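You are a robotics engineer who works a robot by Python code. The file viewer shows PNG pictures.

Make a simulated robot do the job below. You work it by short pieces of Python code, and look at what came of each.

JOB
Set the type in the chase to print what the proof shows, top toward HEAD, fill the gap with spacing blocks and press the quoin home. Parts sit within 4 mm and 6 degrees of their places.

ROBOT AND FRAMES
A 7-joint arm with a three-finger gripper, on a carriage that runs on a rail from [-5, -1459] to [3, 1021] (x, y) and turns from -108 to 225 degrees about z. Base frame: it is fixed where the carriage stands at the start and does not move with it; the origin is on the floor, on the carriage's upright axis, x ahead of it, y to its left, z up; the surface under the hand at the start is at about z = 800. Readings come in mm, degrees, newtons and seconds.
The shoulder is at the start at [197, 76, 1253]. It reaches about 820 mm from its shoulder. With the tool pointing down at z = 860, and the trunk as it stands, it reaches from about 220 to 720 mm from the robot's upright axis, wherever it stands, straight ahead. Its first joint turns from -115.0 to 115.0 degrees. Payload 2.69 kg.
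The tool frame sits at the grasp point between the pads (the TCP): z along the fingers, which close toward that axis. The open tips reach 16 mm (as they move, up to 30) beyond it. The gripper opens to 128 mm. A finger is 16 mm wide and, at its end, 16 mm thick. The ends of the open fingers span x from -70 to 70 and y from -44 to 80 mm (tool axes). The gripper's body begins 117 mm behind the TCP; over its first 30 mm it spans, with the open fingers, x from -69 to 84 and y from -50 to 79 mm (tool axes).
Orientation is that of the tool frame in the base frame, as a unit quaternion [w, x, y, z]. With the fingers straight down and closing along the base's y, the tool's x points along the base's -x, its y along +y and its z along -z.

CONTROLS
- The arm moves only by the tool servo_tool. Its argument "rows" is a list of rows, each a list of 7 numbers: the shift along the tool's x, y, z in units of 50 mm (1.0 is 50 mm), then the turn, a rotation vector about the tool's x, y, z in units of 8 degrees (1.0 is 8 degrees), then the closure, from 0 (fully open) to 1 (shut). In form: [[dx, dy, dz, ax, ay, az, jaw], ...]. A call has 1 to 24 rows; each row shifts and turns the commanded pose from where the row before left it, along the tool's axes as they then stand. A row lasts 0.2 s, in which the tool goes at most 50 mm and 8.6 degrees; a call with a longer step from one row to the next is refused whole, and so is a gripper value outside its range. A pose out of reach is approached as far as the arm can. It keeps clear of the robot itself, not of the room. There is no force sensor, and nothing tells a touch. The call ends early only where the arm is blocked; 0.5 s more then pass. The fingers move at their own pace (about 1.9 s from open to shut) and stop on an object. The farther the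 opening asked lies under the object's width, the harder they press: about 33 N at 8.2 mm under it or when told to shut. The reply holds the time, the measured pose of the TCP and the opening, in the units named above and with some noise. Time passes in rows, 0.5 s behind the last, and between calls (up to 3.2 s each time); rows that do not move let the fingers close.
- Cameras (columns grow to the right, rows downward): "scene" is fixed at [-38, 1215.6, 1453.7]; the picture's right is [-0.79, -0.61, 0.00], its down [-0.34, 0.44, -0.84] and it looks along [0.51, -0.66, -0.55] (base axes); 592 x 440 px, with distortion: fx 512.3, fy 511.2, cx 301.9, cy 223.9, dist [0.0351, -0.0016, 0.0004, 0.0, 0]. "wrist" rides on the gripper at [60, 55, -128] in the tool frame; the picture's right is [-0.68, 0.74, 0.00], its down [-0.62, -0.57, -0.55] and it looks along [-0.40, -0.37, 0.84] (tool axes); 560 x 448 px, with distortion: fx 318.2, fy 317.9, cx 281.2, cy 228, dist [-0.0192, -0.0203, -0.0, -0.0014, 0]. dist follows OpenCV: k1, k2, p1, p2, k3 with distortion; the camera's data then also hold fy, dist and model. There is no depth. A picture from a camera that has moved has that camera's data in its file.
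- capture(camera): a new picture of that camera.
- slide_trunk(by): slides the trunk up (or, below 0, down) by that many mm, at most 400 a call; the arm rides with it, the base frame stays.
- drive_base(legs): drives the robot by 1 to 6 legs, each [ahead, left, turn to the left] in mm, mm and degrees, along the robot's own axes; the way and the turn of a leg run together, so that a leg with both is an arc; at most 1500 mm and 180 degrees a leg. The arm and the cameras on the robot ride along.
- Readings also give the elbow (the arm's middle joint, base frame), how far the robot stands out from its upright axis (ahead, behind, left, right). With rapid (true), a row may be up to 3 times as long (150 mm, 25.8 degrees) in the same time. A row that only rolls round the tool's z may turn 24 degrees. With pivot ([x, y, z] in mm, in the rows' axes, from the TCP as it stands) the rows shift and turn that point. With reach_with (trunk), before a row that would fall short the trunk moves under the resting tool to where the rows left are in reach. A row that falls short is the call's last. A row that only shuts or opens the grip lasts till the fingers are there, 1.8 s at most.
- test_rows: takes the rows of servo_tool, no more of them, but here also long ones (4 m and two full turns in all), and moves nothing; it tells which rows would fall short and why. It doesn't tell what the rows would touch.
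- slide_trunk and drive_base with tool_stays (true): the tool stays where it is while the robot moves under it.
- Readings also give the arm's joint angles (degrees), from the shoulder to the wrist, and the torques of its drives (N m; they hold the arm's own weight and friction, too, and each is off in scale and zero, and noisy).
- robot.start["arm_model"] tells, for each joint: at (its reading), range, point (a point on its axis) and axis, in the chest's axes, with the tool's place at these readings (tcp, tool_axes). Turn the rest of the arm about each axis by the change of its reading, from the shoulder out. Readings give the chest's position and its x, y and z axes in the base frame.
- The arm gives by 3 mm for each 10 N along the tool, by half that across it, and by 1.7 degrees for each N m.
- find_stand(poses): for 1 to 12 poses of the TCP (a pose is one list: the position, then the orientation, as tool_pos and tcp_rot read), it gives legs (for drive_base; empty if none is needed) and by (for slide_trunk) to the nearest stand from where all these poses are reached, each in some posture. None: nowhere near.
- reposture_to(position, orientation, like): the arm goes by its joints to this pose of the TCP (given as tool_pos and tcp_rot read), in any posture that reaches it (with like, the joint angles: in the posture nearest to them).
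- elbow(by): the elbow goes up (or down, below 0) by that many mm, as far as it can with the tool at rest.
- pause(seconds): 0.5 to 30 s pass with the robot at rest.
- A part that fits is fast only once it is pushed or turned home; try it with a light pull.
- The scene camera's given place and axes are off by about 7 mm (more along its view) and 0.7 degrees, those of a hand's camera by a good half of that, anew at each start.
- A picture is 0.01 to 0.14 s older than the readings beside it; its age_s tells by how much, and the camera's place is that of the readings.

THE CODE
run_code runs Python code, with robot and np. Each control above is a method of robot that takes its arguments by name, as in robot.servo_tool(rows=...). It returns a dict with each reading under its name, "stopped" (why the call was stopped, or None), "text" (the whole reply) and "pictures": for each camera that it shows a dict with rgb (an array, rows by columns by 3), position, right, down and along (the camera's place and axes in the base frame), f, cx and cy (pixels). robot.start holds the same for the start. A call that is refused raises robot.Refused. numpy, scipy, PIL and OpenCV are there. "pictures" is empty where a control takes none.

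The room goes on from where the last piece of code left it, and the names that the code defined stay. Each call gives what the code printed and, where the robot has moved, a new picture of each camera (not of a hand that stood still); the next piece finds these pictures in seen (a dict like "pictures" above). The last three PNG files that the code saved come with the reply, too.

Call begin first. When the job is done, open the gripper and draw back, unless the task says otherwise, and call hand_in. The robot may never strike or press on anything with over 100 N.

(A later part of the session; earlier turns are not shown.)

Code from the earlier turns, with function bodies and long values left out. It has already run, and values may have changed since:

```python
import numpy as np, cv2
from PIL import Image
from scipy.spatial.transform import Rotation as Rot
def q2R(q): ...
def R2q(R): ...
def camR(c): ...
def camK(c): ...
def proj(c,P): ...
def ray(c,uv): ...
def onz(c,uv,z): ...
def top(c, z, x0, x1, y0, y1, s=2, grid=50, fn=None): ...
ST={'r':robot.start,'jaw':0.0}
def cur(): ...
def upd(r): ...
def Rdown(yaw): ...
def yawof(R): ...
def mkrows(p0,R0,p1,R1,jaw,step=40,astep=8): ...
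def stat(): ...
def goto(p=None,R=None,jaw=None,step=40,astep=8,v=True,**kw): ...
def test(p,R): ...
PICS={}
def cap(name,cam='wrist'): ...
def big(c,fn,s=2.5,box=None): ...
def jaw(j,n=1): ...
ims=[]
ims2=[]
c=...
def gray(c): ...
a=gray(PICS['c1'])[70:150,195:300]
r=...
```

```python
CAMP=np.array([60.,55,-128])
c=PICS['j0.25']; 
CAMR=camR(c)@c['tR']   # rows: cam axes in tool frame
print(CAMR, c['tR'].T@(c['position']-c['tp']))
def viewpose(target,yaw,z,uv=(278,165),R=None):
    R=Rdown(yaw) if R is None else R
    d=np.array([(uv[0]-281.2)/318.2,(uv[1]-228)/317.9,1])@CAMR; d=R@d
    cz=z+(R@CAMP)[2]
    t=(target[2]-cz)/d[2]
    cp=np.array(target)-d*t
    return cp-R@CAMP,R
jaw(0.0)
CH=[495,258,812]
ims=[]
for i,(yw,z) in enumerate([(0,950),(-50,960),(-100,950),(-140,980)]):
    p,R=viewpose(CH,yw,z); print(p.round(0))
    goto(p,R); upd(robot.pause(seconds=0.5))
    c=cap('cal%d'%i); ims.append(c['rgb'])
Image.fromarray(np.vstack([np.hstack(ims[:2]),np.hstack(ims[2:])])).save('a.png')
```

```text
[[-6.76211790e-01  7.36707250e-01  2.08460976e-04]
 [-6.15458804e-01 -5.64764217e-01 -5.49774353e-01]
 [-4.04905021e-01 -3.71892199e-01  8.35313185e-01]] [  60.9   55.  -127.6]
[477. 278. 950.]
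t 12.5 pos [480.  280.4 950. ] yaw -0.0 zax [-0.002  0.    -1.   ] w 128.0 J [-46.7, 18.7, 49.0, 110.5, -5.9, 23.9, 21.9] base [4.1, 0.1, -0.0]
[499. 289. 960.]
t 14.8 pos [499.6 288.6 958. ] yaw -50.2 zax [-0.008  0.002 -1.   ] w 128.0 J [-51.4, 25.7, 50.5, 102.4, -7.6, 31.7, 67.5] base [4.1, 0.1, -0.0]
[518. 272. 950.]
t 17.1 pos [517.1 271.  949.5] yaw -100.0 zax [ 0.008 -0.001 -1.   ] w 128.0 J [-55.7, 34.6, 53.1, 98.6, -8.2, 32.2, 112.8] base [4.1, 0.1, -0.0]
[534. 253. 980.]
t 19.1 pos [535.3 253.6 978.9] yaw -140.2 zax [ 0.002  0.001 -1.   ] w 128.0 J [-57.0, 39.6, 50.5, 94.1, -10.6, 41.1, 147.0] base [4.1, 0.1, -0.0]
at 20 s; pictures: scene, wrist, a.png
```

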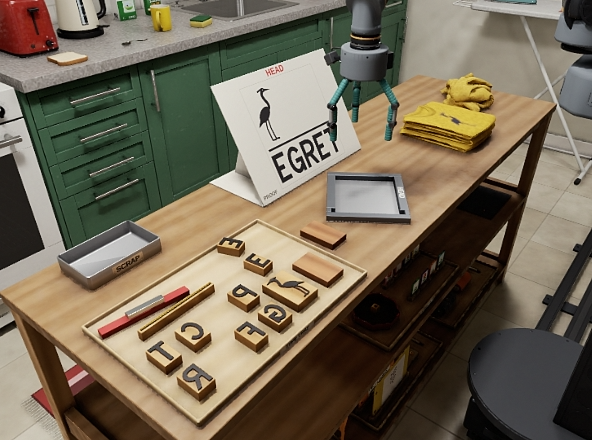

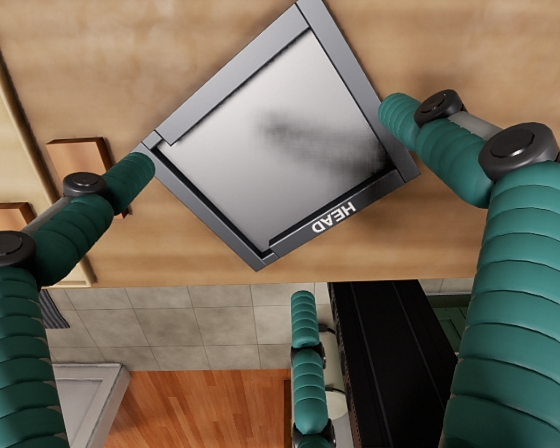

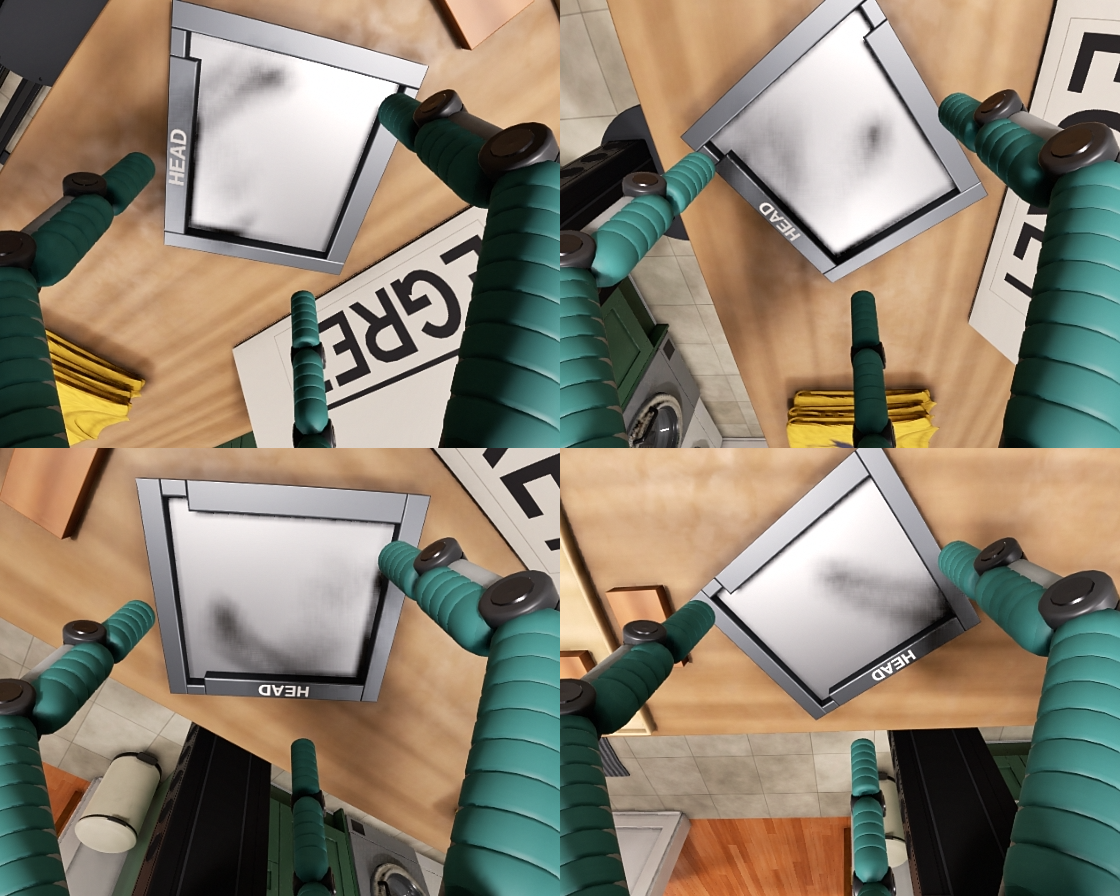

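```python
ims=[]
for i,(yw,z) in enumerate([(-75,1010),(-20,1020),(40,960),(85,960),(130,970),(175,960)]):
    p,R=viewpose(CH,yw,z); print(p.round(0))
    goto(p,R); upd(robot.pause(seconds=0.5)); print(ST['r']['tool_pos'])
    c=cap('cal%d'%(i+4)); ims.append(c['rgb'])
Image.fromarray(np.vstack([np.hstack(ims[:3]),np.hstack(ims[3:])])).save('a.png')
```

```text
[ 522.  302. 1010.]
t 21.9 pos [ 521.5  303.  1012. ] yaw -74.9 zax [-0.001 -0.004 -1.   ] w 128.0 J [-50.8, 24.2, 45.5, 94.6, -12.5, 46.6, 89.6] base [4.1, 0.1, -0.0]
[521.4, 303.2, 1011.8]
[ 473.  309. 1020.]
t 24.1 pos [ 473.4  307.9 1019.9] yaw -19.9 zax [ 0.004 -0.001 -1.   ] w 128.0 J [-50.5, 19.6, 38.7, 108.0, -10.0, 38.4, 40.9] base [4.1, 0.1, -0.0]
[473.6, 307.8, 1019.7]
[464. 262. 960.]
t 26.6 pos [463.2 262.6 961.2] yaw 40.2 zax [-0.006 -0.    -1.   ] w 128.0 J [-39.7, 10.1, 44.4, 118.6, -4.5, 19.8, -16.1] base [4.1, 0.1, -0.0]
[463.3, 262.7, 961.5]
[470. 239. 960.]
t 28.6 pos [470.2 238.1 958.8] yaw 85.1 zax [-0.001 -0.001 -1.   ] w 128.0 J [-30.7, 0.7, 44.0, 121.4, -4.5, 16.9, -59.3] base [4.1, 0.1, -0.0]
[470.1, 238.0, 958.9]
[490. 223. 970.]
t 30.9 pos [491.4 223.  968. ] yaw 130.1 zax [-0.001  0.003 -1.   ] w 128.0 J [-21.2, -9.0, 43.1, 118.2, -5.0, 21.6, -105.9] base [4.1, 0.1, -0.0]
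[491.3, 223.2, 968.1]
[514. 233. 960.]
t 32.9 pos [513.1 234.2 962.3] yaw 175.4 zax [ 0.002  0.002 -1.   ] w 128.0 J [-15.2, -17.2, 47.0, 110.0, -6.6, 26.4, -149.7] base [4.1, 0.1, -0.0]
[513.0, 233.9, 962.4]
at 33 s; pictures: scene, wrist, a.png
```

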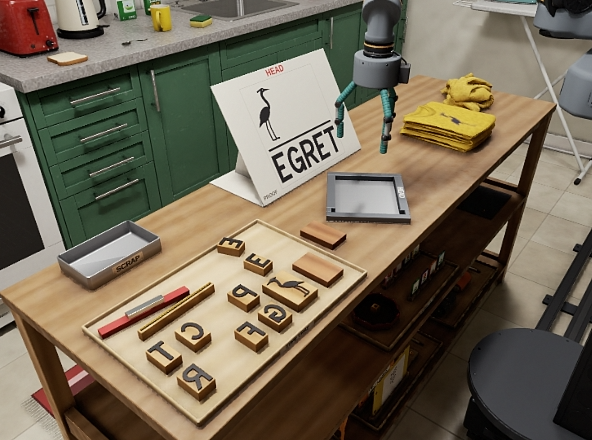

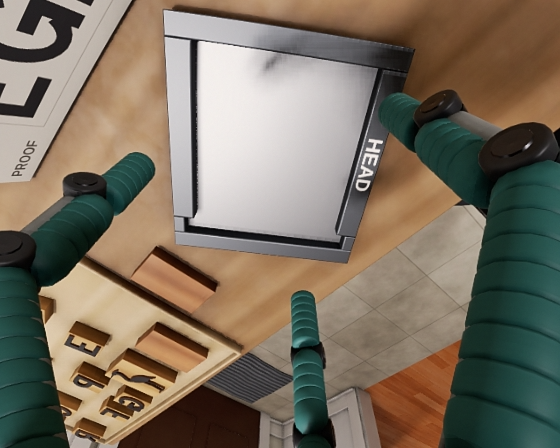

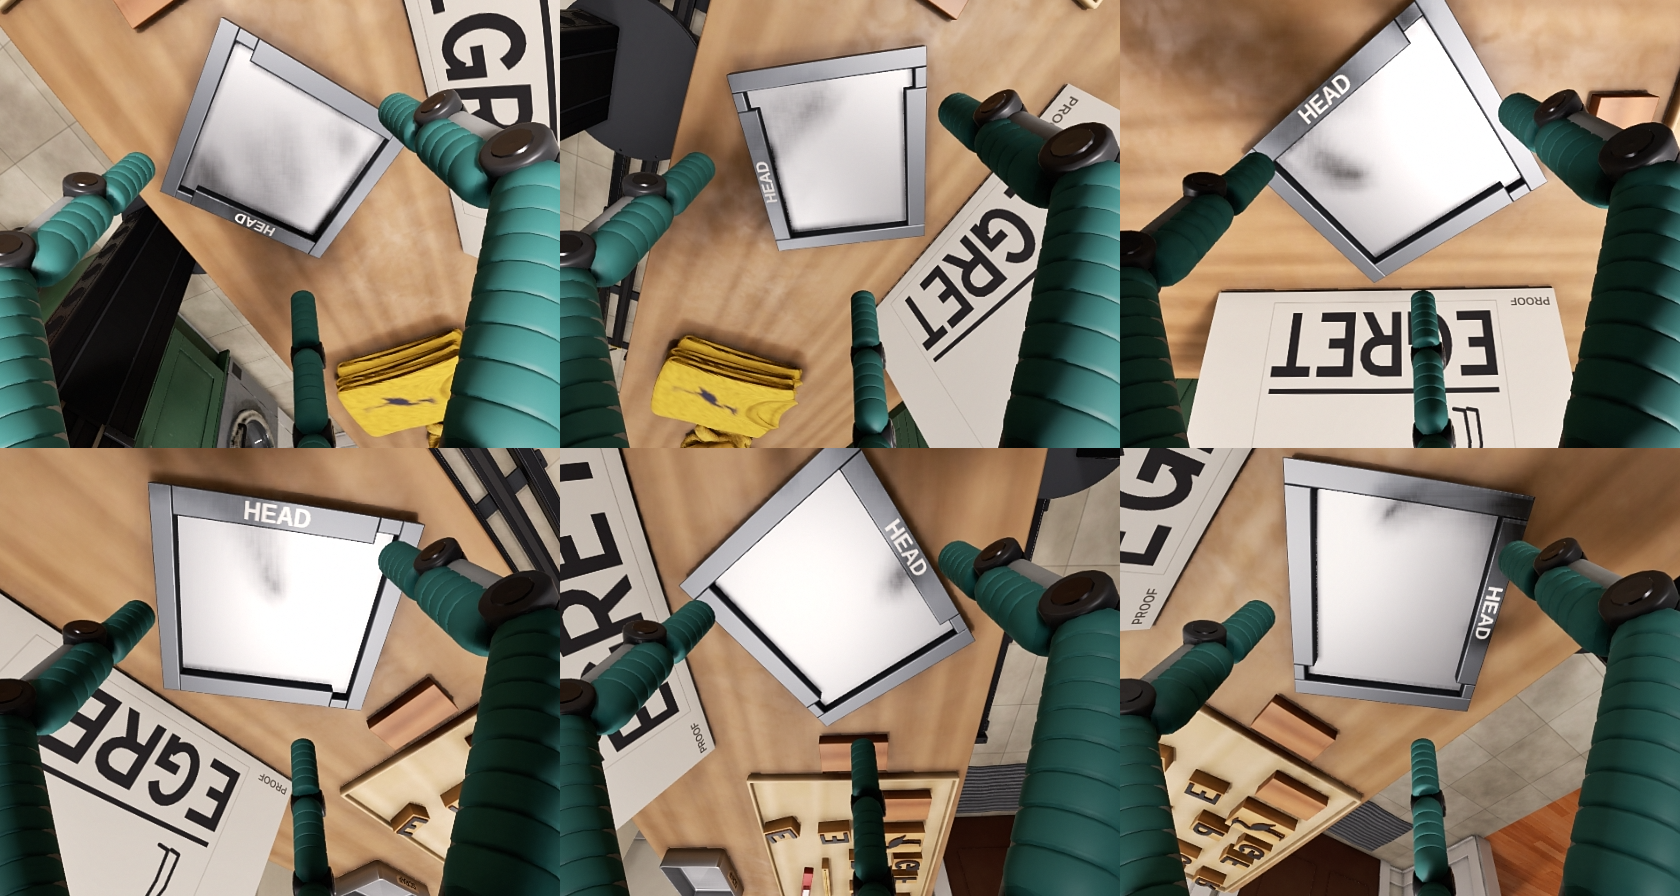

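```python
def Rz(a): return Rot.from_euler('z',a,degrees=True).as_matrix()
CF=dict(x=604.,y=228.,th=124.5)
def c2b(P,cf=None):
    cf=cf or CF
    P=np.atleast_2d(np.array(P,float)); return P@Rz(cf['th']).T+[cf['x'],cf['y'],0]
def b2c(P,cf=None):
    cf=cf or CF
    P=np.atleast_2d(np.array(P,float)); return (P-[cf['x'],cf['y'],0])@Rz(cf['th'])
def ctop(c,z,u0=-35,u1=215,v0=-40,v1=185,s=3,grid=20,fn=None,cf=None):
    us=u0+(np.arange(int((u1-u0)*s))+.5)/s; vs=v1-(np.arange(int((v1-v0)*s))+.5)/s
    U,V=np.meshgrid(us,vs)
    uv=proj(c,c2b(np.c_[U.ravel(),V.ravel(),np.full(U.size,z)],cf)).astype(np.float32)
    o=cv2.remap(c['rgb'],uv[:,0].reshape(U.shape),uv[:,1].reshape(U.shape),cv2.INTER_CUBIC)
    if grid:
        g=o.copy()
        for v in np.arange(np.ceil(v0/grid)*grid,v1,grid):
            r=int((v1-v)*s); cv2.line(g,(0,r),(o.shape[1],r),(0,255,255),1)
            for im in (o,g): cv2.putText(im,str(int(v)),(2,r-2),0,.4,(255,0,255),1)
        for u in np.arange(np.ceil(u0/grid)*grid,u1,grid):
            r=int((u-u0)*s); cv2.line(g,(r,0),(r,o.shape[0]),(0,255,255),1)
            for im in (o,g): cv2.putText(im,str(int(u)),(r+2,12),0,.4,(255,0,255),1)
        o=cv2.addWeighted(o,.7,g,.3,0)
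    if fn: Image.fromarray(o).save(fn)
    return o
def tile(ims,n,fn):
    while len(ims)%n: ims=ims+[np.zeros_like(ims[0])]
    Image.fromarray(np.vstack([np.hstack(ims[i:i+n]) for i in range(0,len(ims),n)])).save(fn)
tile([ctop(PICS[k],816) for k in ['cal0','cal2','cal7','cal9']],2,'a.png')
```

```text
at 33 s; pictures: a.png
```

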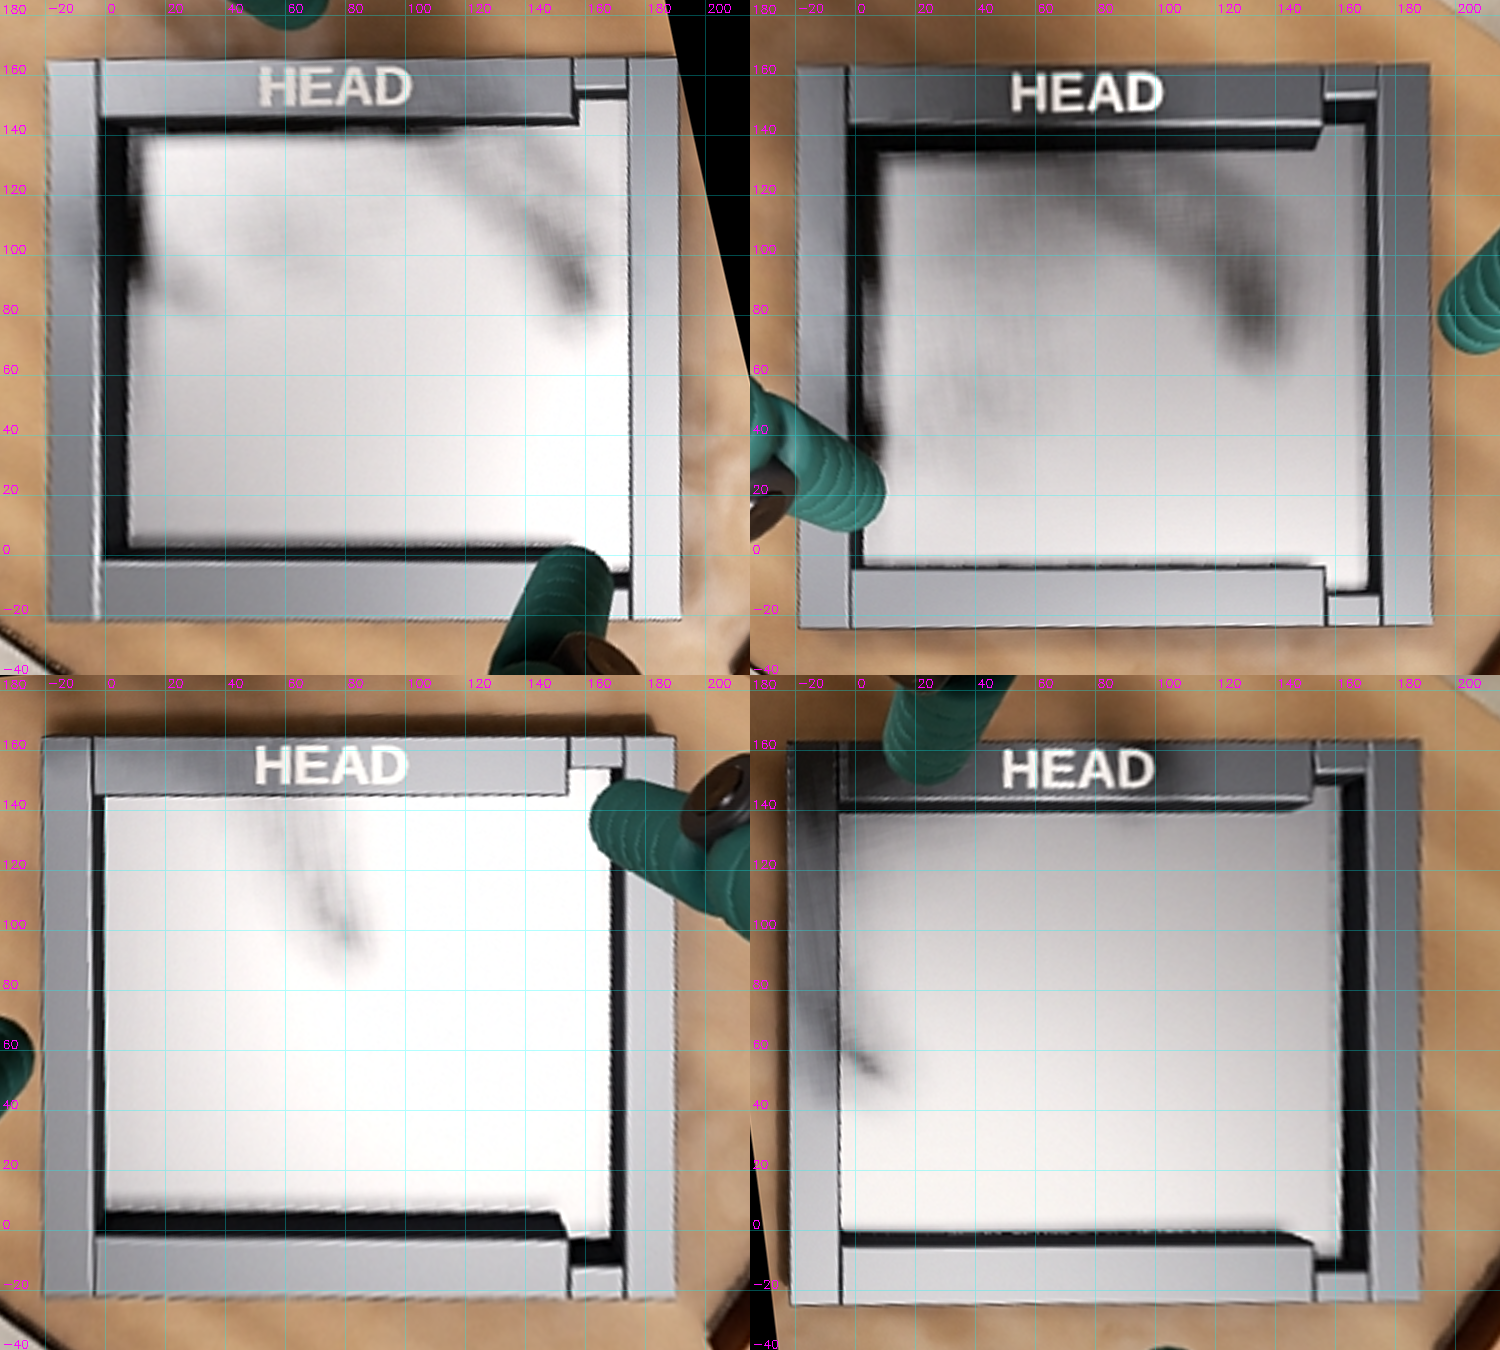

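```python
from scipy.optimize import least_squares
from scipy.ndimage import map_coordinates, gaussian_filter1d
def fmask(c):
    hsv=cv2.cvtColor(c['rgb'],cv2.COLOR_RGB2HSV)
    m=((hsv[...,0]>70)&(hsv[...,0]<100)&(hsv[...,1]>70)&(hsv[...,2]>12)).astype(np.uint8)
    m=cv2.morphologyEx(m,cv2.MORPH_OPEN,np.ones((3,3),np.uint8))
    m=cv2.morphologyEx(m,cv2.MORPH_CLOSE,np.ones((15,15),np.uint8))
    return cv2.dilate(m,np.ones((13,13),np.uint8))
def edge_meas(c,P0,P1,rng=4,n=None,mask=None,sign=0,minG=6,seg=12.):
    """returns list of (t, pixel) for edge points near projected segment"""
    P0=np.array(P0,float);P1=np.array(P1,float)
    L=np.linalg.norm(P1-P0); n=n or max(1,int(L/seg)); out=[]
    img=c['rgb'].astype(np.float32)
    ds=np.arange(-rng-2,rng+2.01,0.25)
    for i in range(n):
        ts=(i+np.linspace(.1,.9,7))/n
        px=proj(c,P0+ts[:,None]*(P1-P0))
        if px.min()<5 or px[:,0].max()>img.shape[1]-6 or px[:,1].max()>img.shape[0]-6: continue
        if mask is not None and mask[px[:,1].astype(int),px[:,0].astype(int)].any(): continue
        d=px[-1]-px[0]; d/=np.linalg.norm(d); nn=np.array([-d[1],d[0]])
        S=px[:,None,:]+ds[None,:,None]*nn
        pr=np.stack([map_coordinates(img[...,k],[S[...,1],S[...,0]],order=1,mode='nearest').mean(0) for k in range(3)],1)
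        g=gaussian_filter1d(pr,2,axis=0,order=1)*4
        G=np.linalg.norm(g,axis=1)/1.73
        if sign: G=G*(np.sign(g.sum(1))==sign)
        G[:8]=0;G[-8:]=0
        j=np.argmax(G)
        if G[j]<minG or G[j-1]==0 or G[j+1]==0: continue
        off=ds[j]+0.25*0.5*(G[j-1]-G[j+1])/(G[j-1]-2*G[j]+G[j+1])
        out.append((ts[3],px[3]+off*nn,nn,G[j]))
    return out
names=['x','y','th','zt','W','W2','H','a','b','n']
M=dict(x=604+2.5*0.57+2.5*.82,y=228-2.5*.82+2.5*.57,th=124.6,zt=816,W=158,W2=177,H=146.5,a=17,b=20,n=9.5)
def chase_edges(M):
    W,W2,H,a,b,n,z=[M[k] for k in ['W','W2','H','a','b','n','zt']]
    E=[((-a,-b+2),(-a,H+b-2)),((W2+a,-b+2),(W2+a,H+b-2)),((-a+2,-b),(W2+a-2,-b)),((-a+2,H+b),(W2+a-2,H+b)),
       ((0,3),(0,H-3)),((W2,-n+3),(W2,H+n-3)),((3,0),(W-3,0)),((3,H),(W-3,H)),((W+3,-n),(W2-3,-n)),((W+3,H+n),(W2-3,H+n)),
       ((W,-n+1),(W,-1)),((W,H+1),(W,H+n-1))]
    return [c2b([[*p,z],[*q,z]],M) for p,q in E]
def adj(c,he,dv=None):
    # he: 6 hand-eye corr in camera frame (mm, deg); dv: per-view pose corr in base about TCP
    R=camR(c); p=np.array(c['position'],float)
    p=p+R.T@he[:3]; R=Rot.from_rotvec(np.radians(he[3:6])).as_matrix()@R
    if dv is not None:
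        D=Rot.from_rotvec(np.radians(dv[3:6])).as_matrix()
        p=c['tp']+D@(p-c['tp'])+dv[:3]; R=R@D.T
    o=dict(c); o['position']=p; o['right'],o['down'],o['along']=R
    return o
keys=['c1']+['cal%d'%i for i in range(10)]
HE=np.zeros(6); DV={k:np.zeros(6) for k in keys}
for k in keys: PICS[k]['mask']=fmask(PICS[k])
for it,rng in enumerate([5,3,2,1.5]):
    E=chase_edges(M); obs={}
    for k in keys:
        c=adj(PICS[k],HE,DV[k]); L=[]
        for ei,(p,q) in enumerate(E):
            for t,px,nn,G in edge_meas(c,p,q,rng,mask=c['mask']): L.append((ei,t,*px,*nn))
        obs[k]=np.array(L)
    def res(x,raw=False):
        m=dict(zip(names,x[:10])); he=x[10:16]; E=np.array(chase_edges(m)); out=[];pri=[]
        for i,k in enumerate(keys):
            dv=x[16+6*i:22+6*i]; c=adj(PICS[k],he,dv); o=obs[k]; e=E[o[:,0].astype(int)]
            P=e[:,0]+o[:,1:2]*(e[:,1]-e[:,0]); r=((proj(c,P)-o[:,2:4])*o[:,4:6]).sum(1)
            out.append(r); pri.append(dv/np.array([.7,.7,.7,.15,.15,.15]))
        r=np.concatenate(out)
        if raw: return r
        r=r/0.6; r=np.sign(r)*np.sqrt(2*np.log1p(r*r/2))*0.5
        return np.concatenate([r]+pri+[he/np.array([3,3,4,.4,.4,.4])])
    x=np.r_[[M[k] for k in names],HE,np.concatenate([DV[k] for k in keys])]
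    s=least_squares(res,x); x=s.x
    M=dict(zip(names,x[:10])); HE=x[10:16]; DV={k:x[16+6*i:22+6*i] for i,k in enumerate(keys)}
    r=res(x,True); print(len(r),'med',np.median(abs(r)),{k:round(v,2) for k,v in M.items()},HE.round(2))
cov=np.linalg.inv(s.jac.T@s.jac); print(np.sqrt(np.diag(cov))[:16].round(2))
for k in keys: print(k,DV[k].round(2))
CF=dict(x=M['x'],y=M['y'],th=M['th'])
tile([ctop(adj(PICS[k],HE,DV[k]),M['zt']) for k in ['cal0','cal2','cal7','cal9']],2,'a.png')
```

```text
1161 med 0.3364272221217018 {'x': np.float64(611.45), 'y': np.float64(227.48), 'th': np.float64(124.84), 'zt': np.float64(810.34), 'W': np.float64(162.07), 'W2': np.float64(180.61), 'H': np.float64(151.49), 'a': np.float64(17.31), 'b': np.float64(19.67), 'n': np.float64(9.47)} [ 1.36 -1.16 -1.23  0.06 -0.    0.22]
1188 med 0.33757462955293727 {'x': np.float64(611.53), 'y': np.float64(227.4), 'th': np.float64(124.85), 'zt': np.float64(810.66), 'W': np.float64(161.87), 'W2': np.float64(180.82), 'H': np.float64(151.49), 'a': np.float64(17.23), 'b': np.float64(19.69), 'n': np.float64(9.41)} [ 1.67 -1.46 -1.6   0.14  0.04  0.26]
1172 med 0.3204439700061542 {'x': np.float64(611.58), 'y': np.float64(227.41), 'th': np.float64(124.85), 'zt': np.float64(810.54), 'W': np.float64(161.79), 'W2': np.float64(180.86), 'H': np.float64(151.61), 'a': np.float64(17.25), 'b': np.float64(19.68), 'n': np.float64(9.47)} [ 1.61 -1.47 -1.61  0.14  0.03  0.25]
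1151 med 0.3149130626427508 {'x': np.float64(611.66), 'y': np.float64(227.44), 'th': np.float64(124.87), 'zt': np.float64(810.4), 'W': np.float64(161.82), 'W2': np.float64(180.95), 'H': np.float64(151.71), 'a': np.float64(17.26), 'b': np.float64(19.71), 'n': np.float64(9.43)} [ 1.6  -1.5  -1.65  0.13  0.02  0.26]
[0.93 0.85 0.36 4.06 1.2  1.3  1.09 0.17 0.18 0.33 0.97 2.09 3.14 0.12
 0.21 0.32]
c1 [ 0.8  -0.2   0.   -0.03 -0.13  0.04]
cal0 [ 0.17  0.04 -0.06 -0.    0.01 -0.02]
cal1 [-0.29  0.43 -0.63  0.12  0.02  0.09]
cal2 [-0.18 -0.23 -0.28 -0.01 -0.02 -0.07]
cal3 [ 0.3   0.01  0.42  0.02 -0.04 -0.03]
cal4 [-0.2   0.41  0.05  0.05  0.02  0.02]
cal5 [ 0.13  0.18  0.03  0.03 -0.01  0.04]
cal6 [ 0.25  0.05  0.07  0.04 -0.04 -0.02]
cal7 [-0.32 -0.72  0.08 -0.08 -0.04  0.06]
cal8 [-0.01 -0.34  0.45  0.03  0.01 -0.03]
cal9 [-0.65  0.37 -0.14  0.08  0.05 -0.06]
at 33 s; pictures: a.png
```

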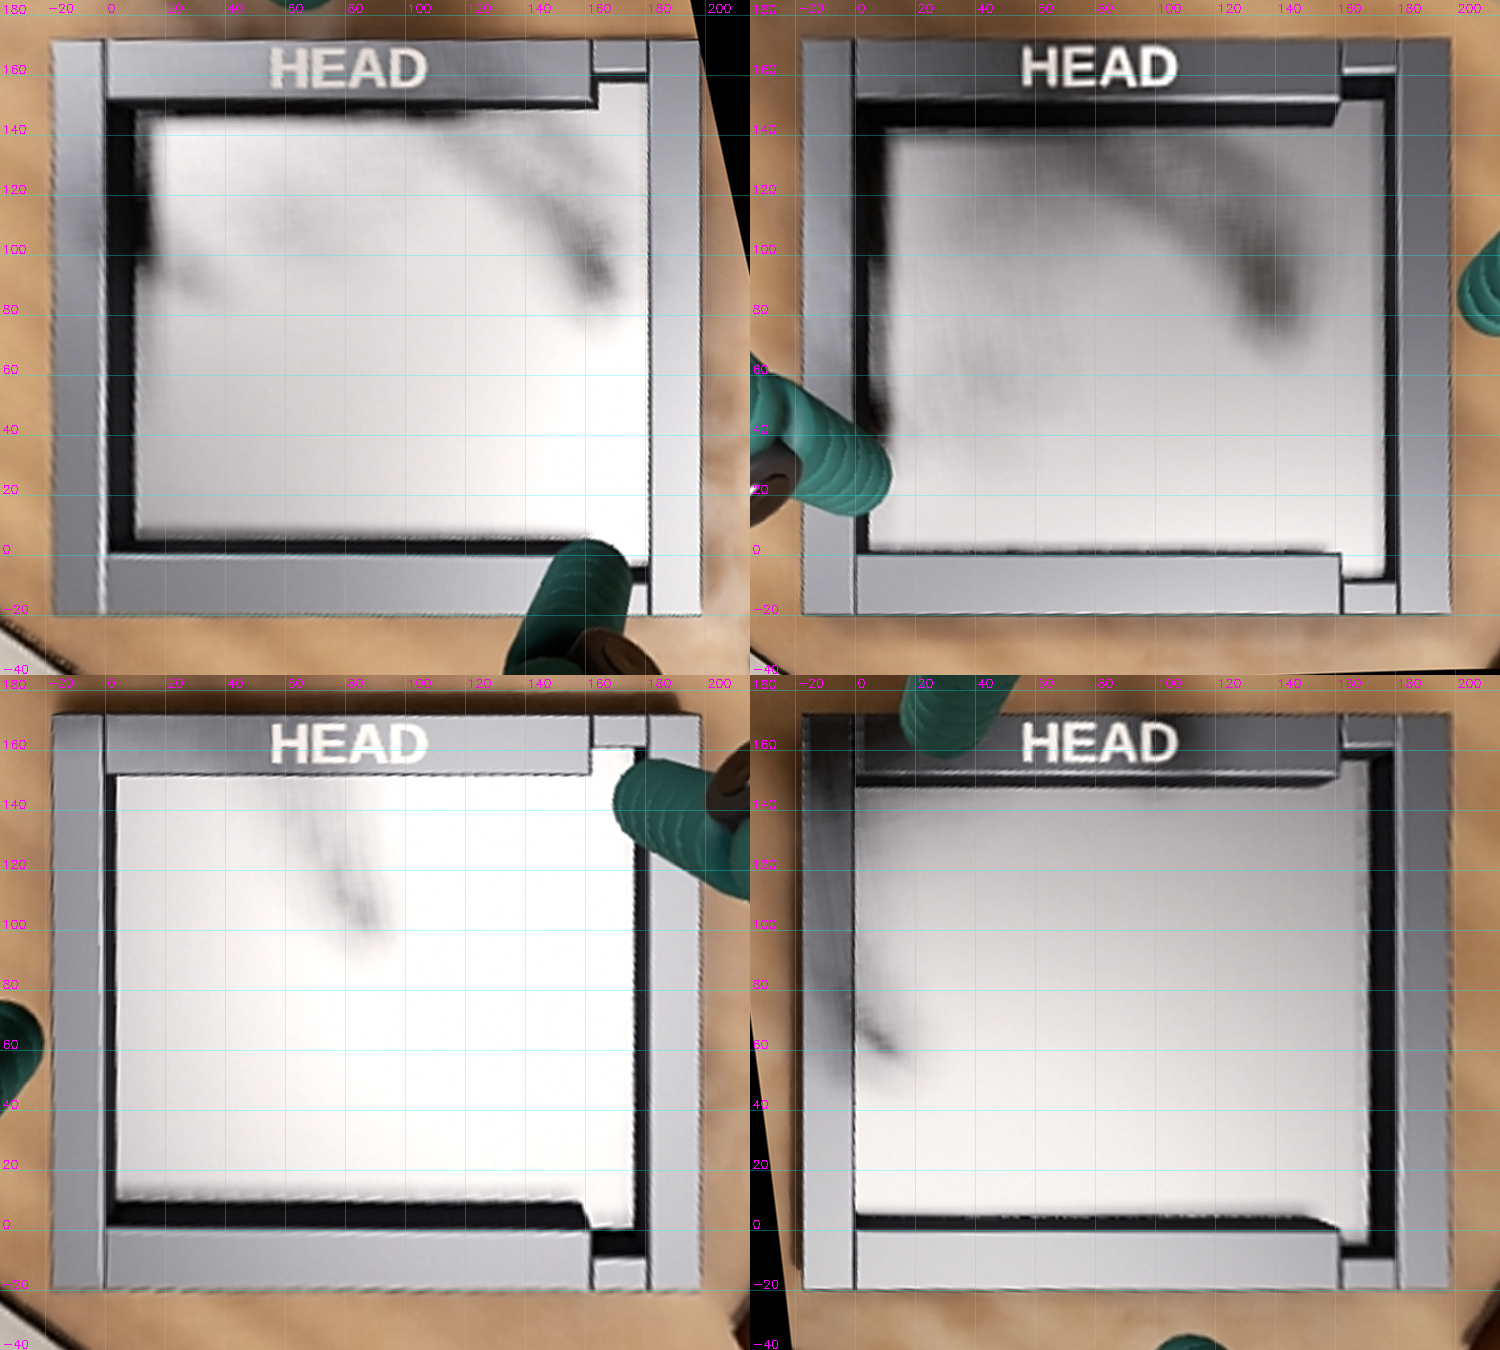

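```python
goto([470,150,1030],Rdown(40))
poses=[[610,850,850,*R2q(Rdown(0))],[420,900,850,*R2q(Rdown(0))],[600,230,850,*R2q(Rdown(0))],[480,150,850,*R2q(Rdown(0))],[500,900,850,*R2q(Rdown(90))]]
print(robot.find_stand(poses=poses)['text'])
r=upd(robot.drive_base(legs=[[0,470,0]])); print(r['text'])
```

```text
t 37.2 pos [ 469.6  150.  1028.9] yaw 39.9 zax [ 0.006  0.    -1.   ] w 128.0 J [-29.6, 14.8, 27.3, 131.2, -6.5, 24.5, -31.1] base [4.1, 0.1, -0.0]
legs: [[1.7, 521.7, 0.0], [0.0, 0.0, -15.0]]
by: -100.0
t: 40.2
tool_pos: [471.7, 620.7, 1028.7]
tcp_rot: [0.001, -0.345, 0.939, -0.001]
gripper_width: 128.0
joint angles: [-29.6, 14.7, 27.4, 131.1, -6.7, 24.7, -31.1]
joint torques: [0.39, -0.54, -9.92, -1.96, 0.07, -0.06, -0.04]
elbow: [353.0, 593.1, 1513.3]
trunk travel left (down, up): [-891.0, 99.0]
robot x, y, heading: [-3.0, 466.1, 0.3]
stands out: [557.0, 219.0, 761.0, 2140.0]
chest position: [1.1, 468.6, 1273.8]
chest axes: [[1.0, 0.0024, 0.0001], [-0.0024, 1.0, 0.0007], [-0.0001, -0.0007, 1.0]]
at 40 s; pictures: scene, wrist
```

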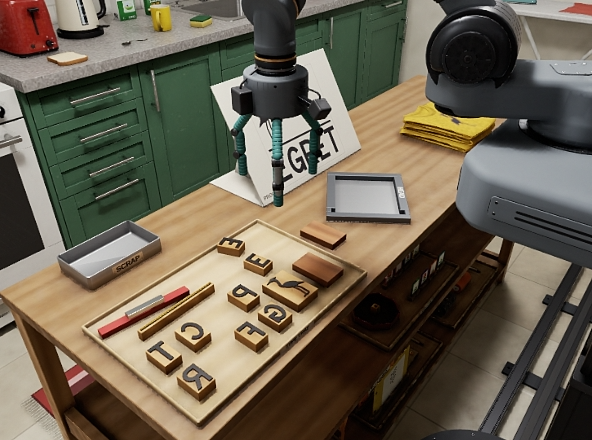

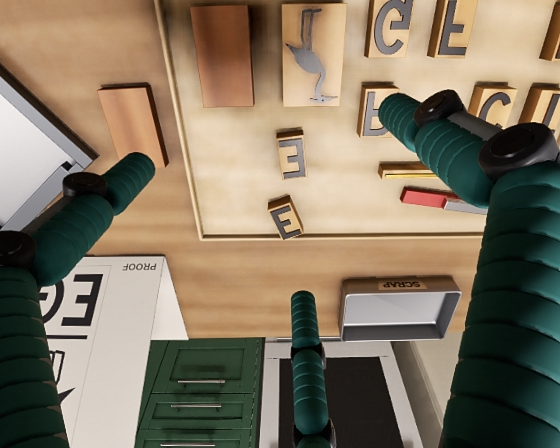

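```python
r=upd(robot.slide_trunk(by=-100,tool_stays=True)); stat()
ims=[]
for i,(tg,yw,z) in enumerate([([470,590,810],42,960),([470,720,810],42,960),([470,860,810],42,960),([570,830,810],42,940)]):
    p,R=viewpose(tg,yw,z,uv=(275,140)); print(p.round(0))
    goto(p,R); upd(robot.pause(seconds=0.5))
    c=cap('tr%d'%i); ims.append(cv2.resize(c['rgb'],None,fx=1.5,fy=1.5,interpolation=cv2.INTER_CUBIC))
tile(ims,2,'a.png')
```

```text
t 42.2 pos [ 470.7  621.1 1029.5] yaw 40.3 zax [ 0.003 -0.001 -1.   ] w 128.0 J [-28.1, 12.3, 11.6, 124.0, -13.8, 51.5, -37.9] base [3.6, 469.7, 0.3]
[462. 596. 960.]
t 43.1 pos [459.6 597.4 959.3] yaw 41.9 zax [ 0.001 -0.002 -1.   ] w 128.0 J [-26.6, 14.3, 20.1, 134.1, -7.9, 29.9, -36.9] base [3.5, 469.7, 0.3]
[462. 726. 960.]
t 44.9 pos [461.2 722.6 959.8] yaw 41.9 zax [-0.002 -0.001 -1.   ] w 128.0 J [-38.0, 8.8, 26.9, 120.2, -10.0, 38.3, -22.5] base [3.6, 469.6, 0.3]
[462. 866. 960.]
t 46.7 pos [466.1 867.  957.4] yaw 42.1 zax [-0.003  0.001 -1.   ] w 128.0 J [-45.9, 2.2, 41.0, 91.7, -14.7, 55.2, -12.9] base [3.6, 469.6, 0.3]
[568. 835. 940.]
t 48.3 pos [567.9 833.6 941.8] yaw 42.1 zax [-0.006 -0.002 -1.   ] w 128.0 J [-37.4, 2.5, 53.6, 69.1, -18.5, 67.6, -25.6] base [3.6, 469.7, 0.3]
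at 49 s; pictures: scene, wrist, a.png
```

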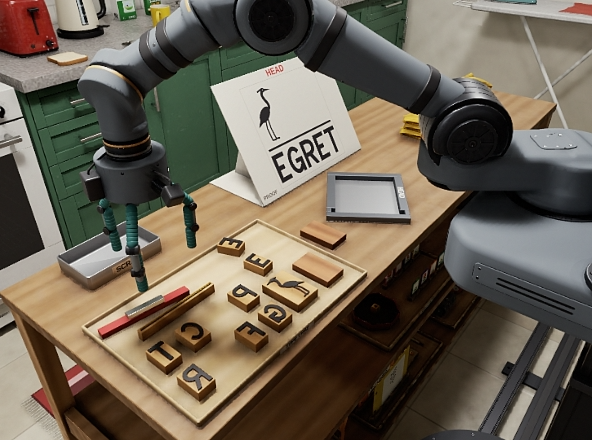

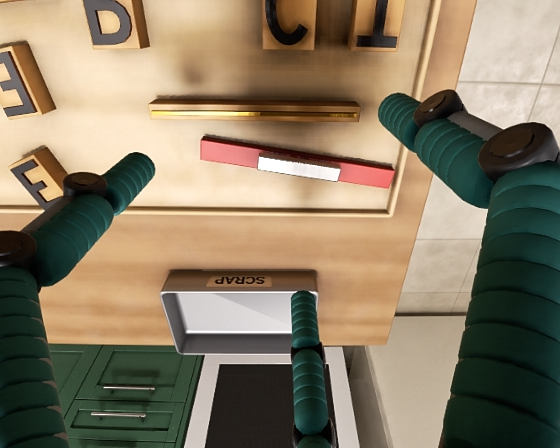

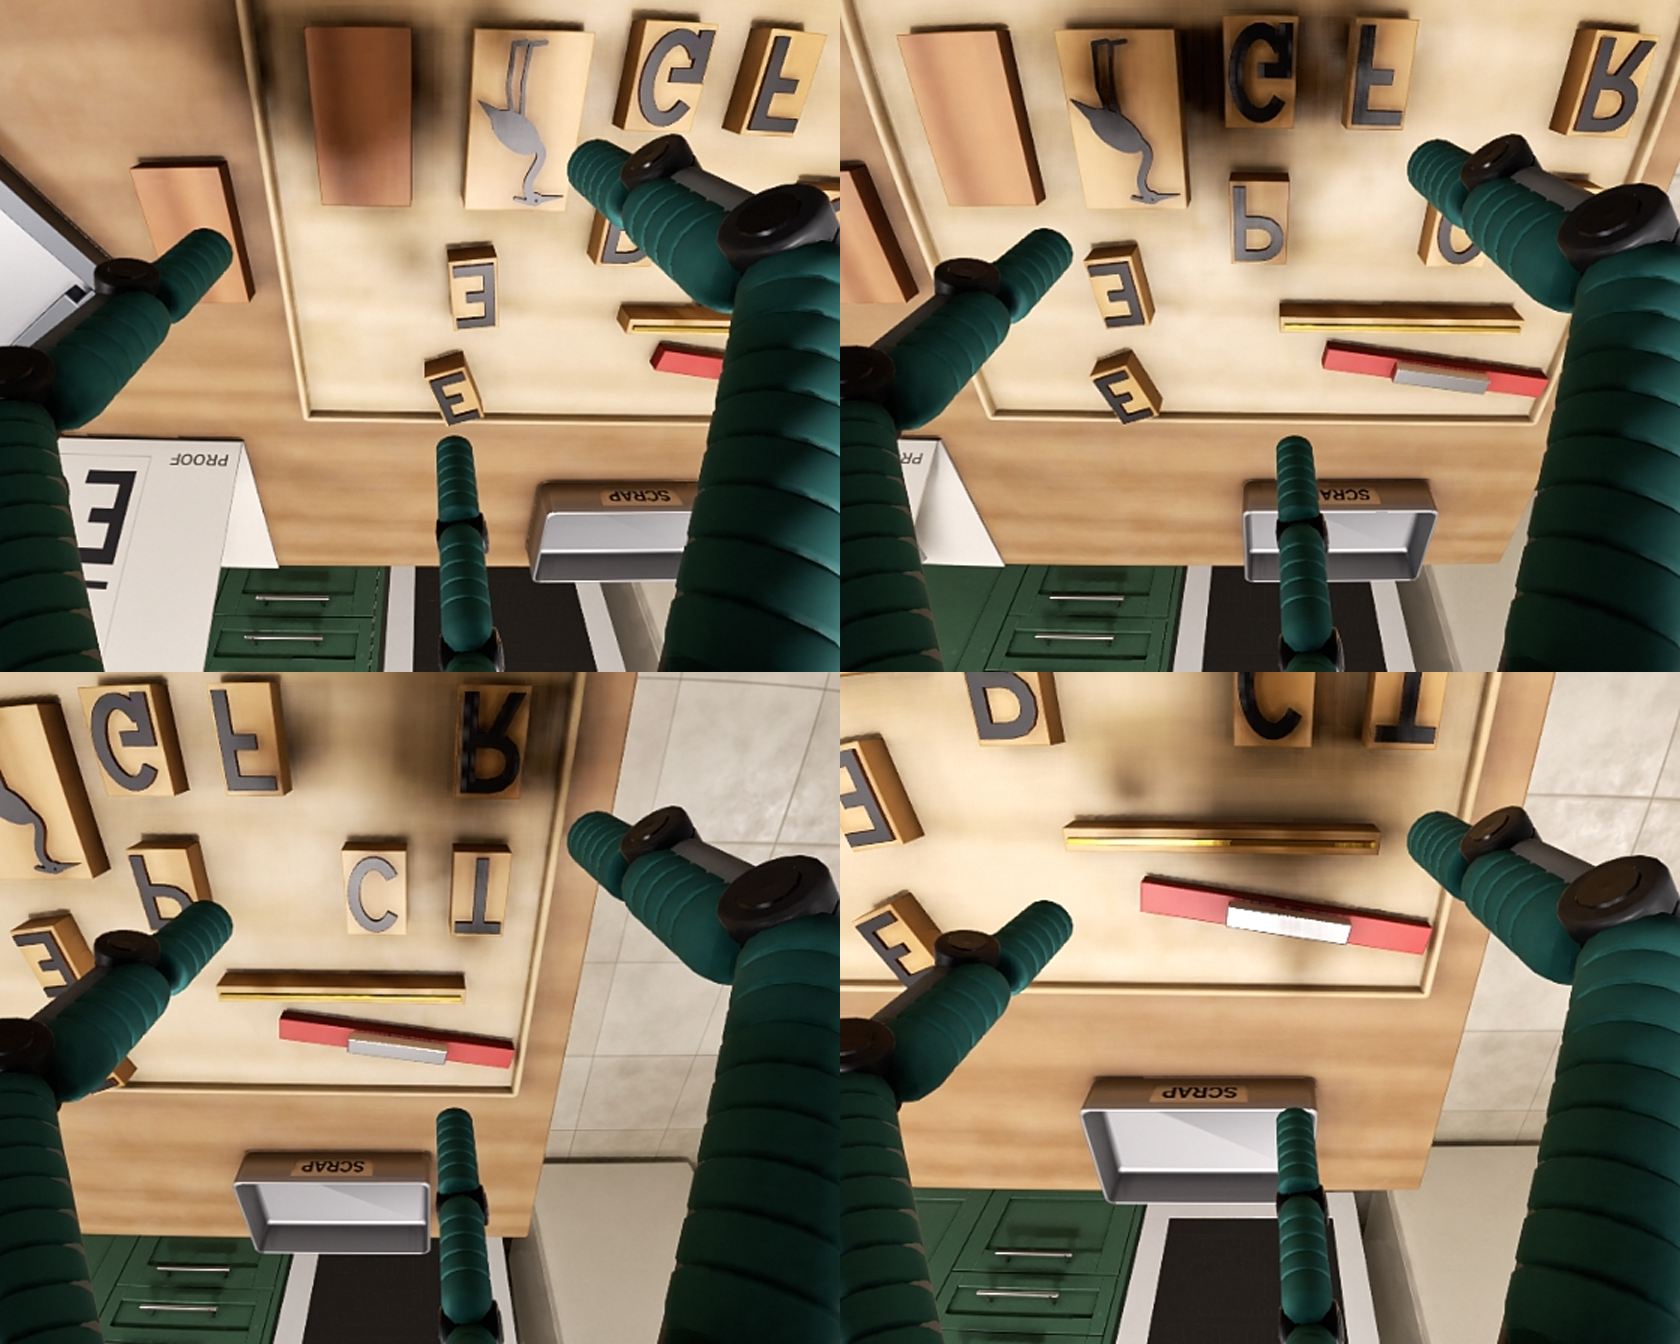

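```python
ims=[]
for i,(tg,yw,z) in enumerate([([595,845,810],-40,920),([560,830,810],-135,930),([460,830,810],-135,950),([470,660,810],-135,950),([570,620,810],-135,920),([460,520,810],-135,940)]):
    p,R=viewpose(tg,yw,z,uv=(275,150)); print(p.round(0))
    goto(p,R); upd(robot.pause(seconds=0.5))
    c=cap('tr%d'%(i+4)); ims.append(cv2.resize(c['rgb'],None,fx=1.5,fy=1.5,interpolation=cv2.INTER_CUBIC))
tile(ims[:4],2,'a.png'); tile(ims[4:],2,'b.png')
```

```text
[599. 849. 920.]
t 51.5 pos [600.1 849.  920.6] yaw -40.4 zax [-0.003 -0.003 -1.   ] w 128.0 J [-45.0, 13.1, 65.9, 46.8, -22.7, 79.7, 49.8] base [3.6, 469.7, 0.3]
[567. 825. 930.]
t 54.9 pos [567.  825.4 931.2] yaw -135.0 zax [-0.005  0.002 -1.   ] w 128.0 J [-65.5, 40.1, 60.1, 57.3, -20.4, 74.0, 139.8] base [3.6, 469.7, 0.3]
[474. 825. 950.]
t 56.5 pos [472.4 827.1 947.9] yaw -135.0 zax [ 0.006  0.    -1.   ] w 128.0 J [-84.0, 57.3, 47.4, 80.4, -16.5, 60.8, 145.5] base [3.5, 469.7, 0.3]
[484. 655. 950.]
t 58.5 pos [485.6 653.8 952.2] yaw -135.3 zax [ 0.001  0.003 -1.   ] w 128.0 J [-79.0, 75.2, 38.6, 96.3, -13.5, 52.5, 125.3] base [3.6, 469.6, 0.3]
[573. 615. 920.]
t 60.0 pos [573.4 615.6 920.2] yaw -134.7 zax [-0.011  0.006 -1.   ] w 128.0 J [-63.3, 63.1, 50.7, 79.8, -15.3, 58.5, 119.3] base [3.6, 469.7, 0.3]
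[471. 515. 940.]
t 62.2 pos [470.2 512.9 935. ] yaw -135.3 zax [ 0.003 -0.003 -1.   ] w 128.0 J [-70.5, 87.1, 36.8, 105.4, -11.5, 43.7, 107.5] base [3.6, 469.7, 0.3]
at 63 s; pictures: scene, wrist, a.png, b.png
```

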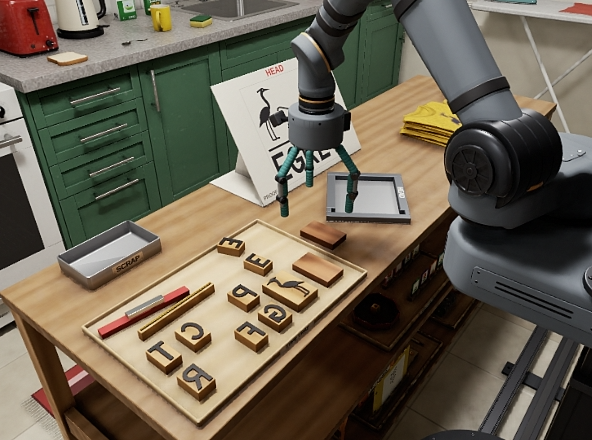

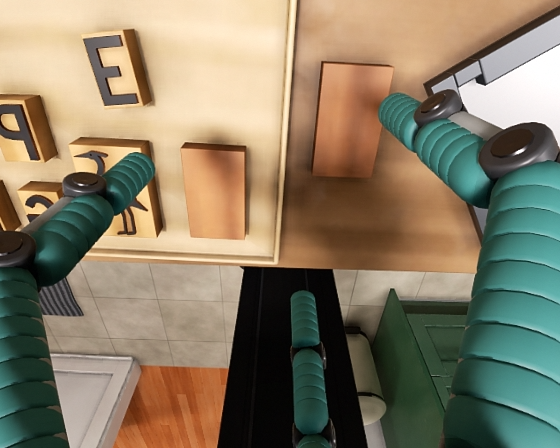

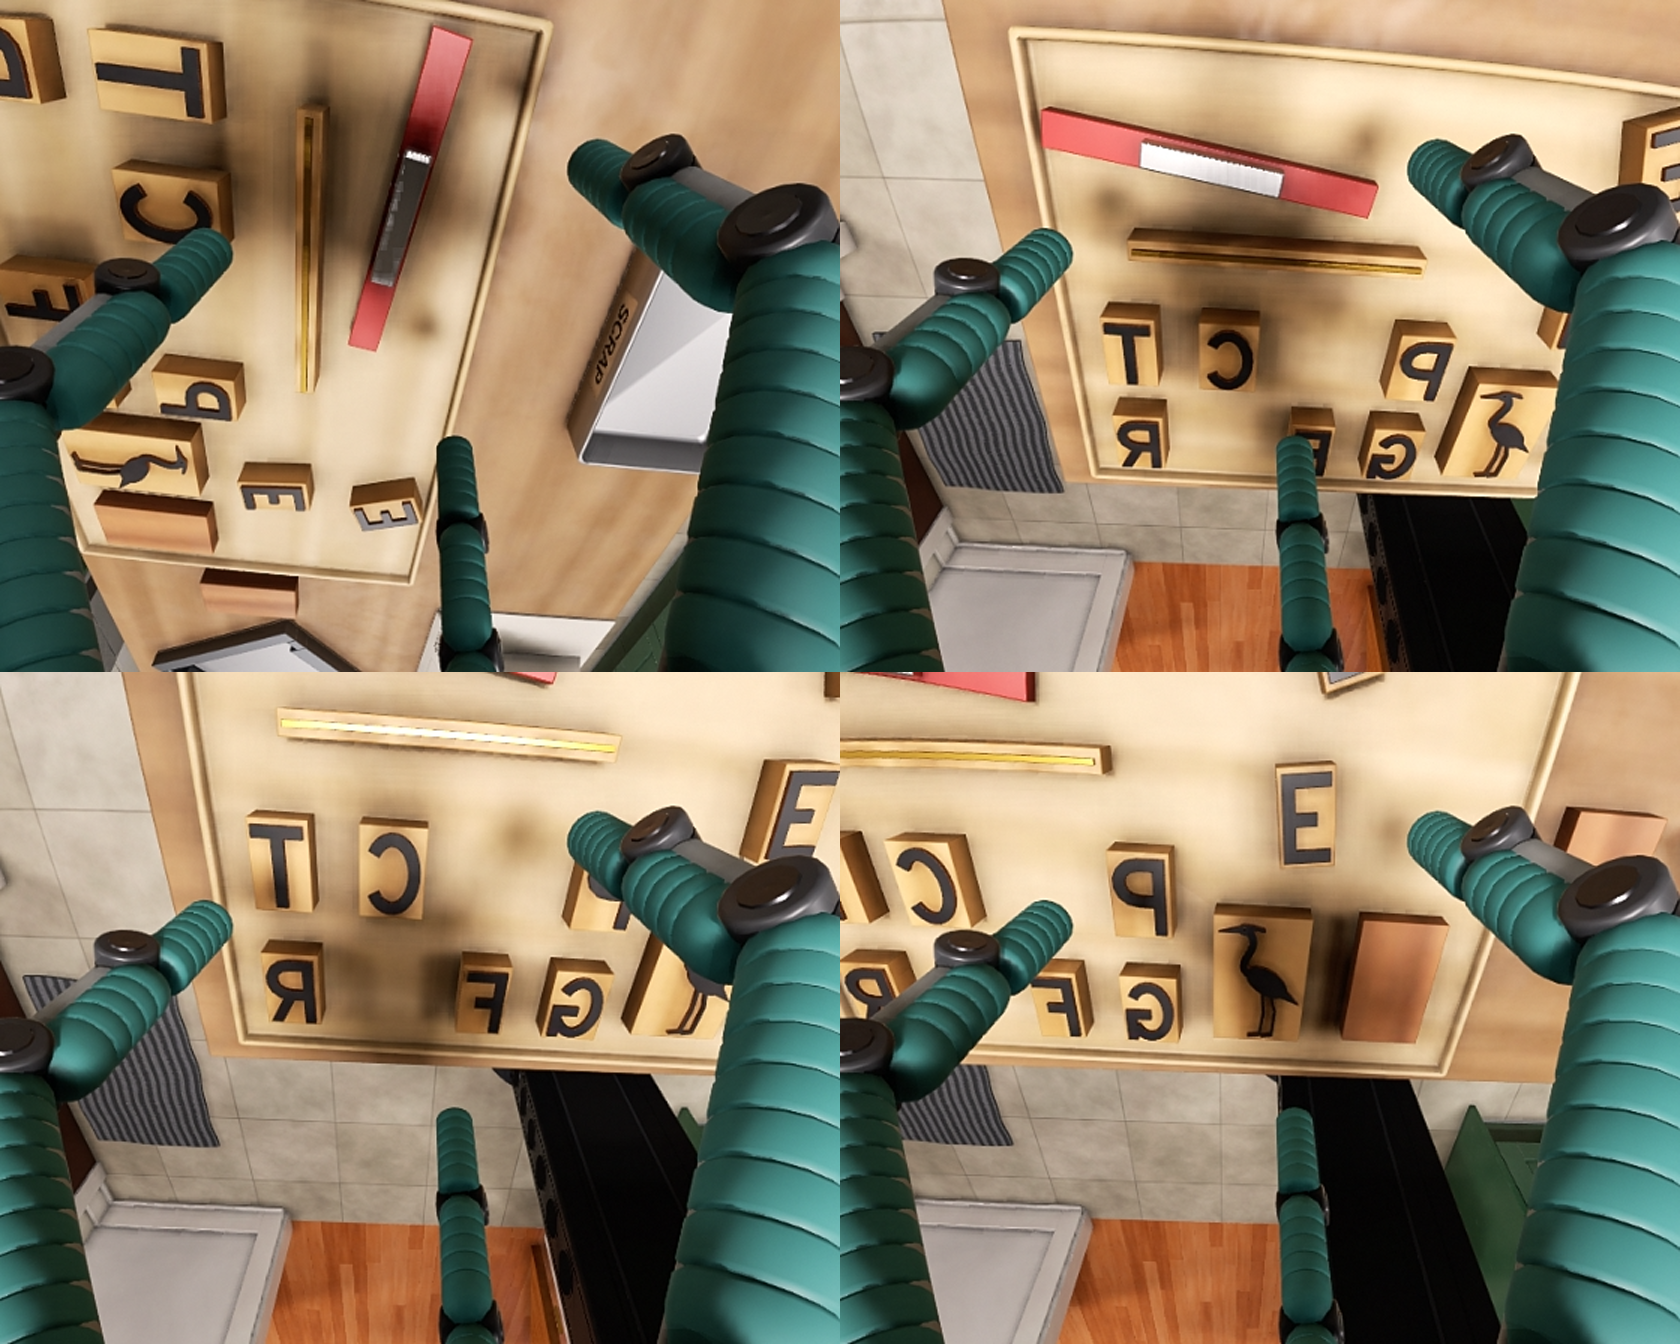

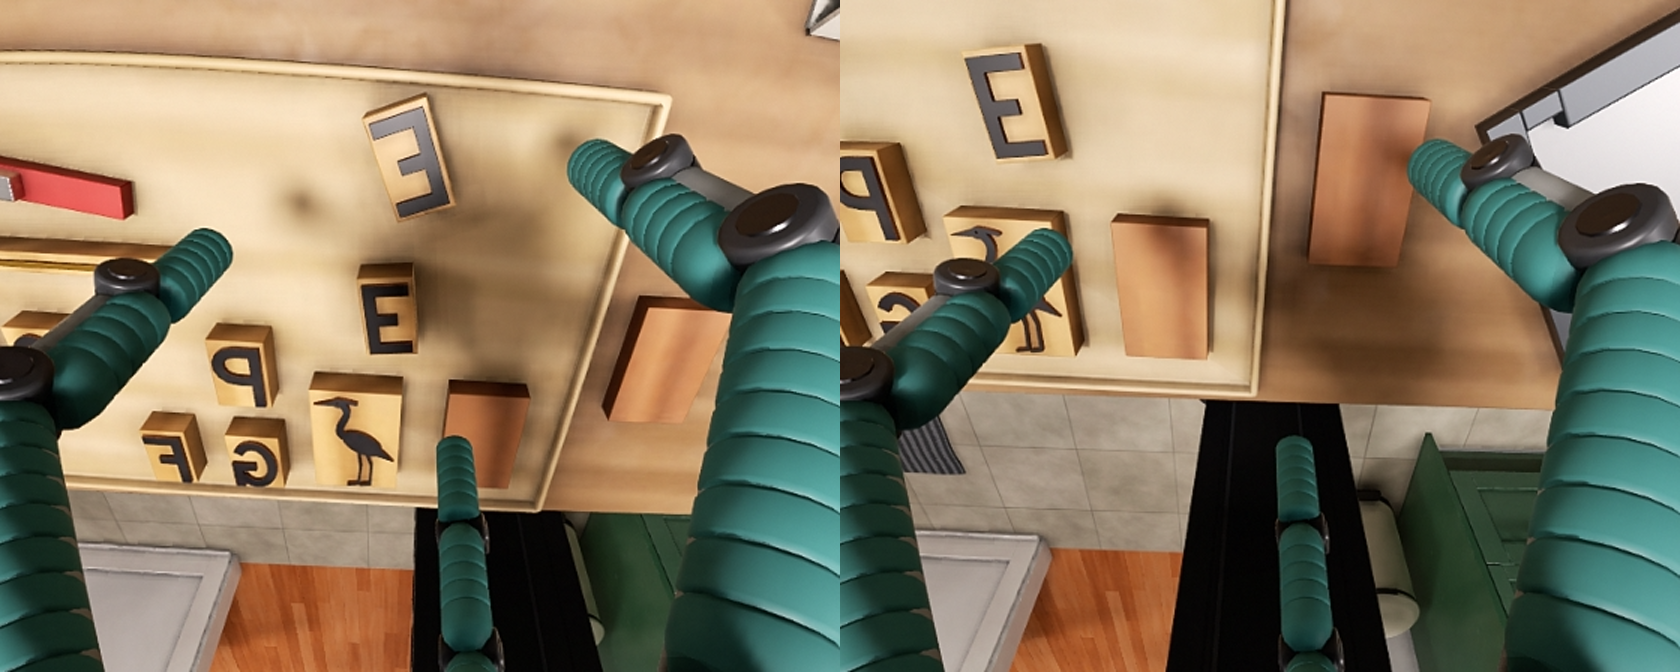

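```python
def A(k): return adj(PICS[k],HE,DV.get(k))
tile([top(A(k),820,350,660,700,960,2.6,grid=20) for k in ['tr2','tr3','tr5','tr6']],2,'a.png')
tile([top(A(k),820,350,660,420,780,2.2,grid=20) for k in ['tr0','tr7','tr8','tr9']],2,'b.png')
```

```text
at 63 s; pictures: a.png, b.png
```

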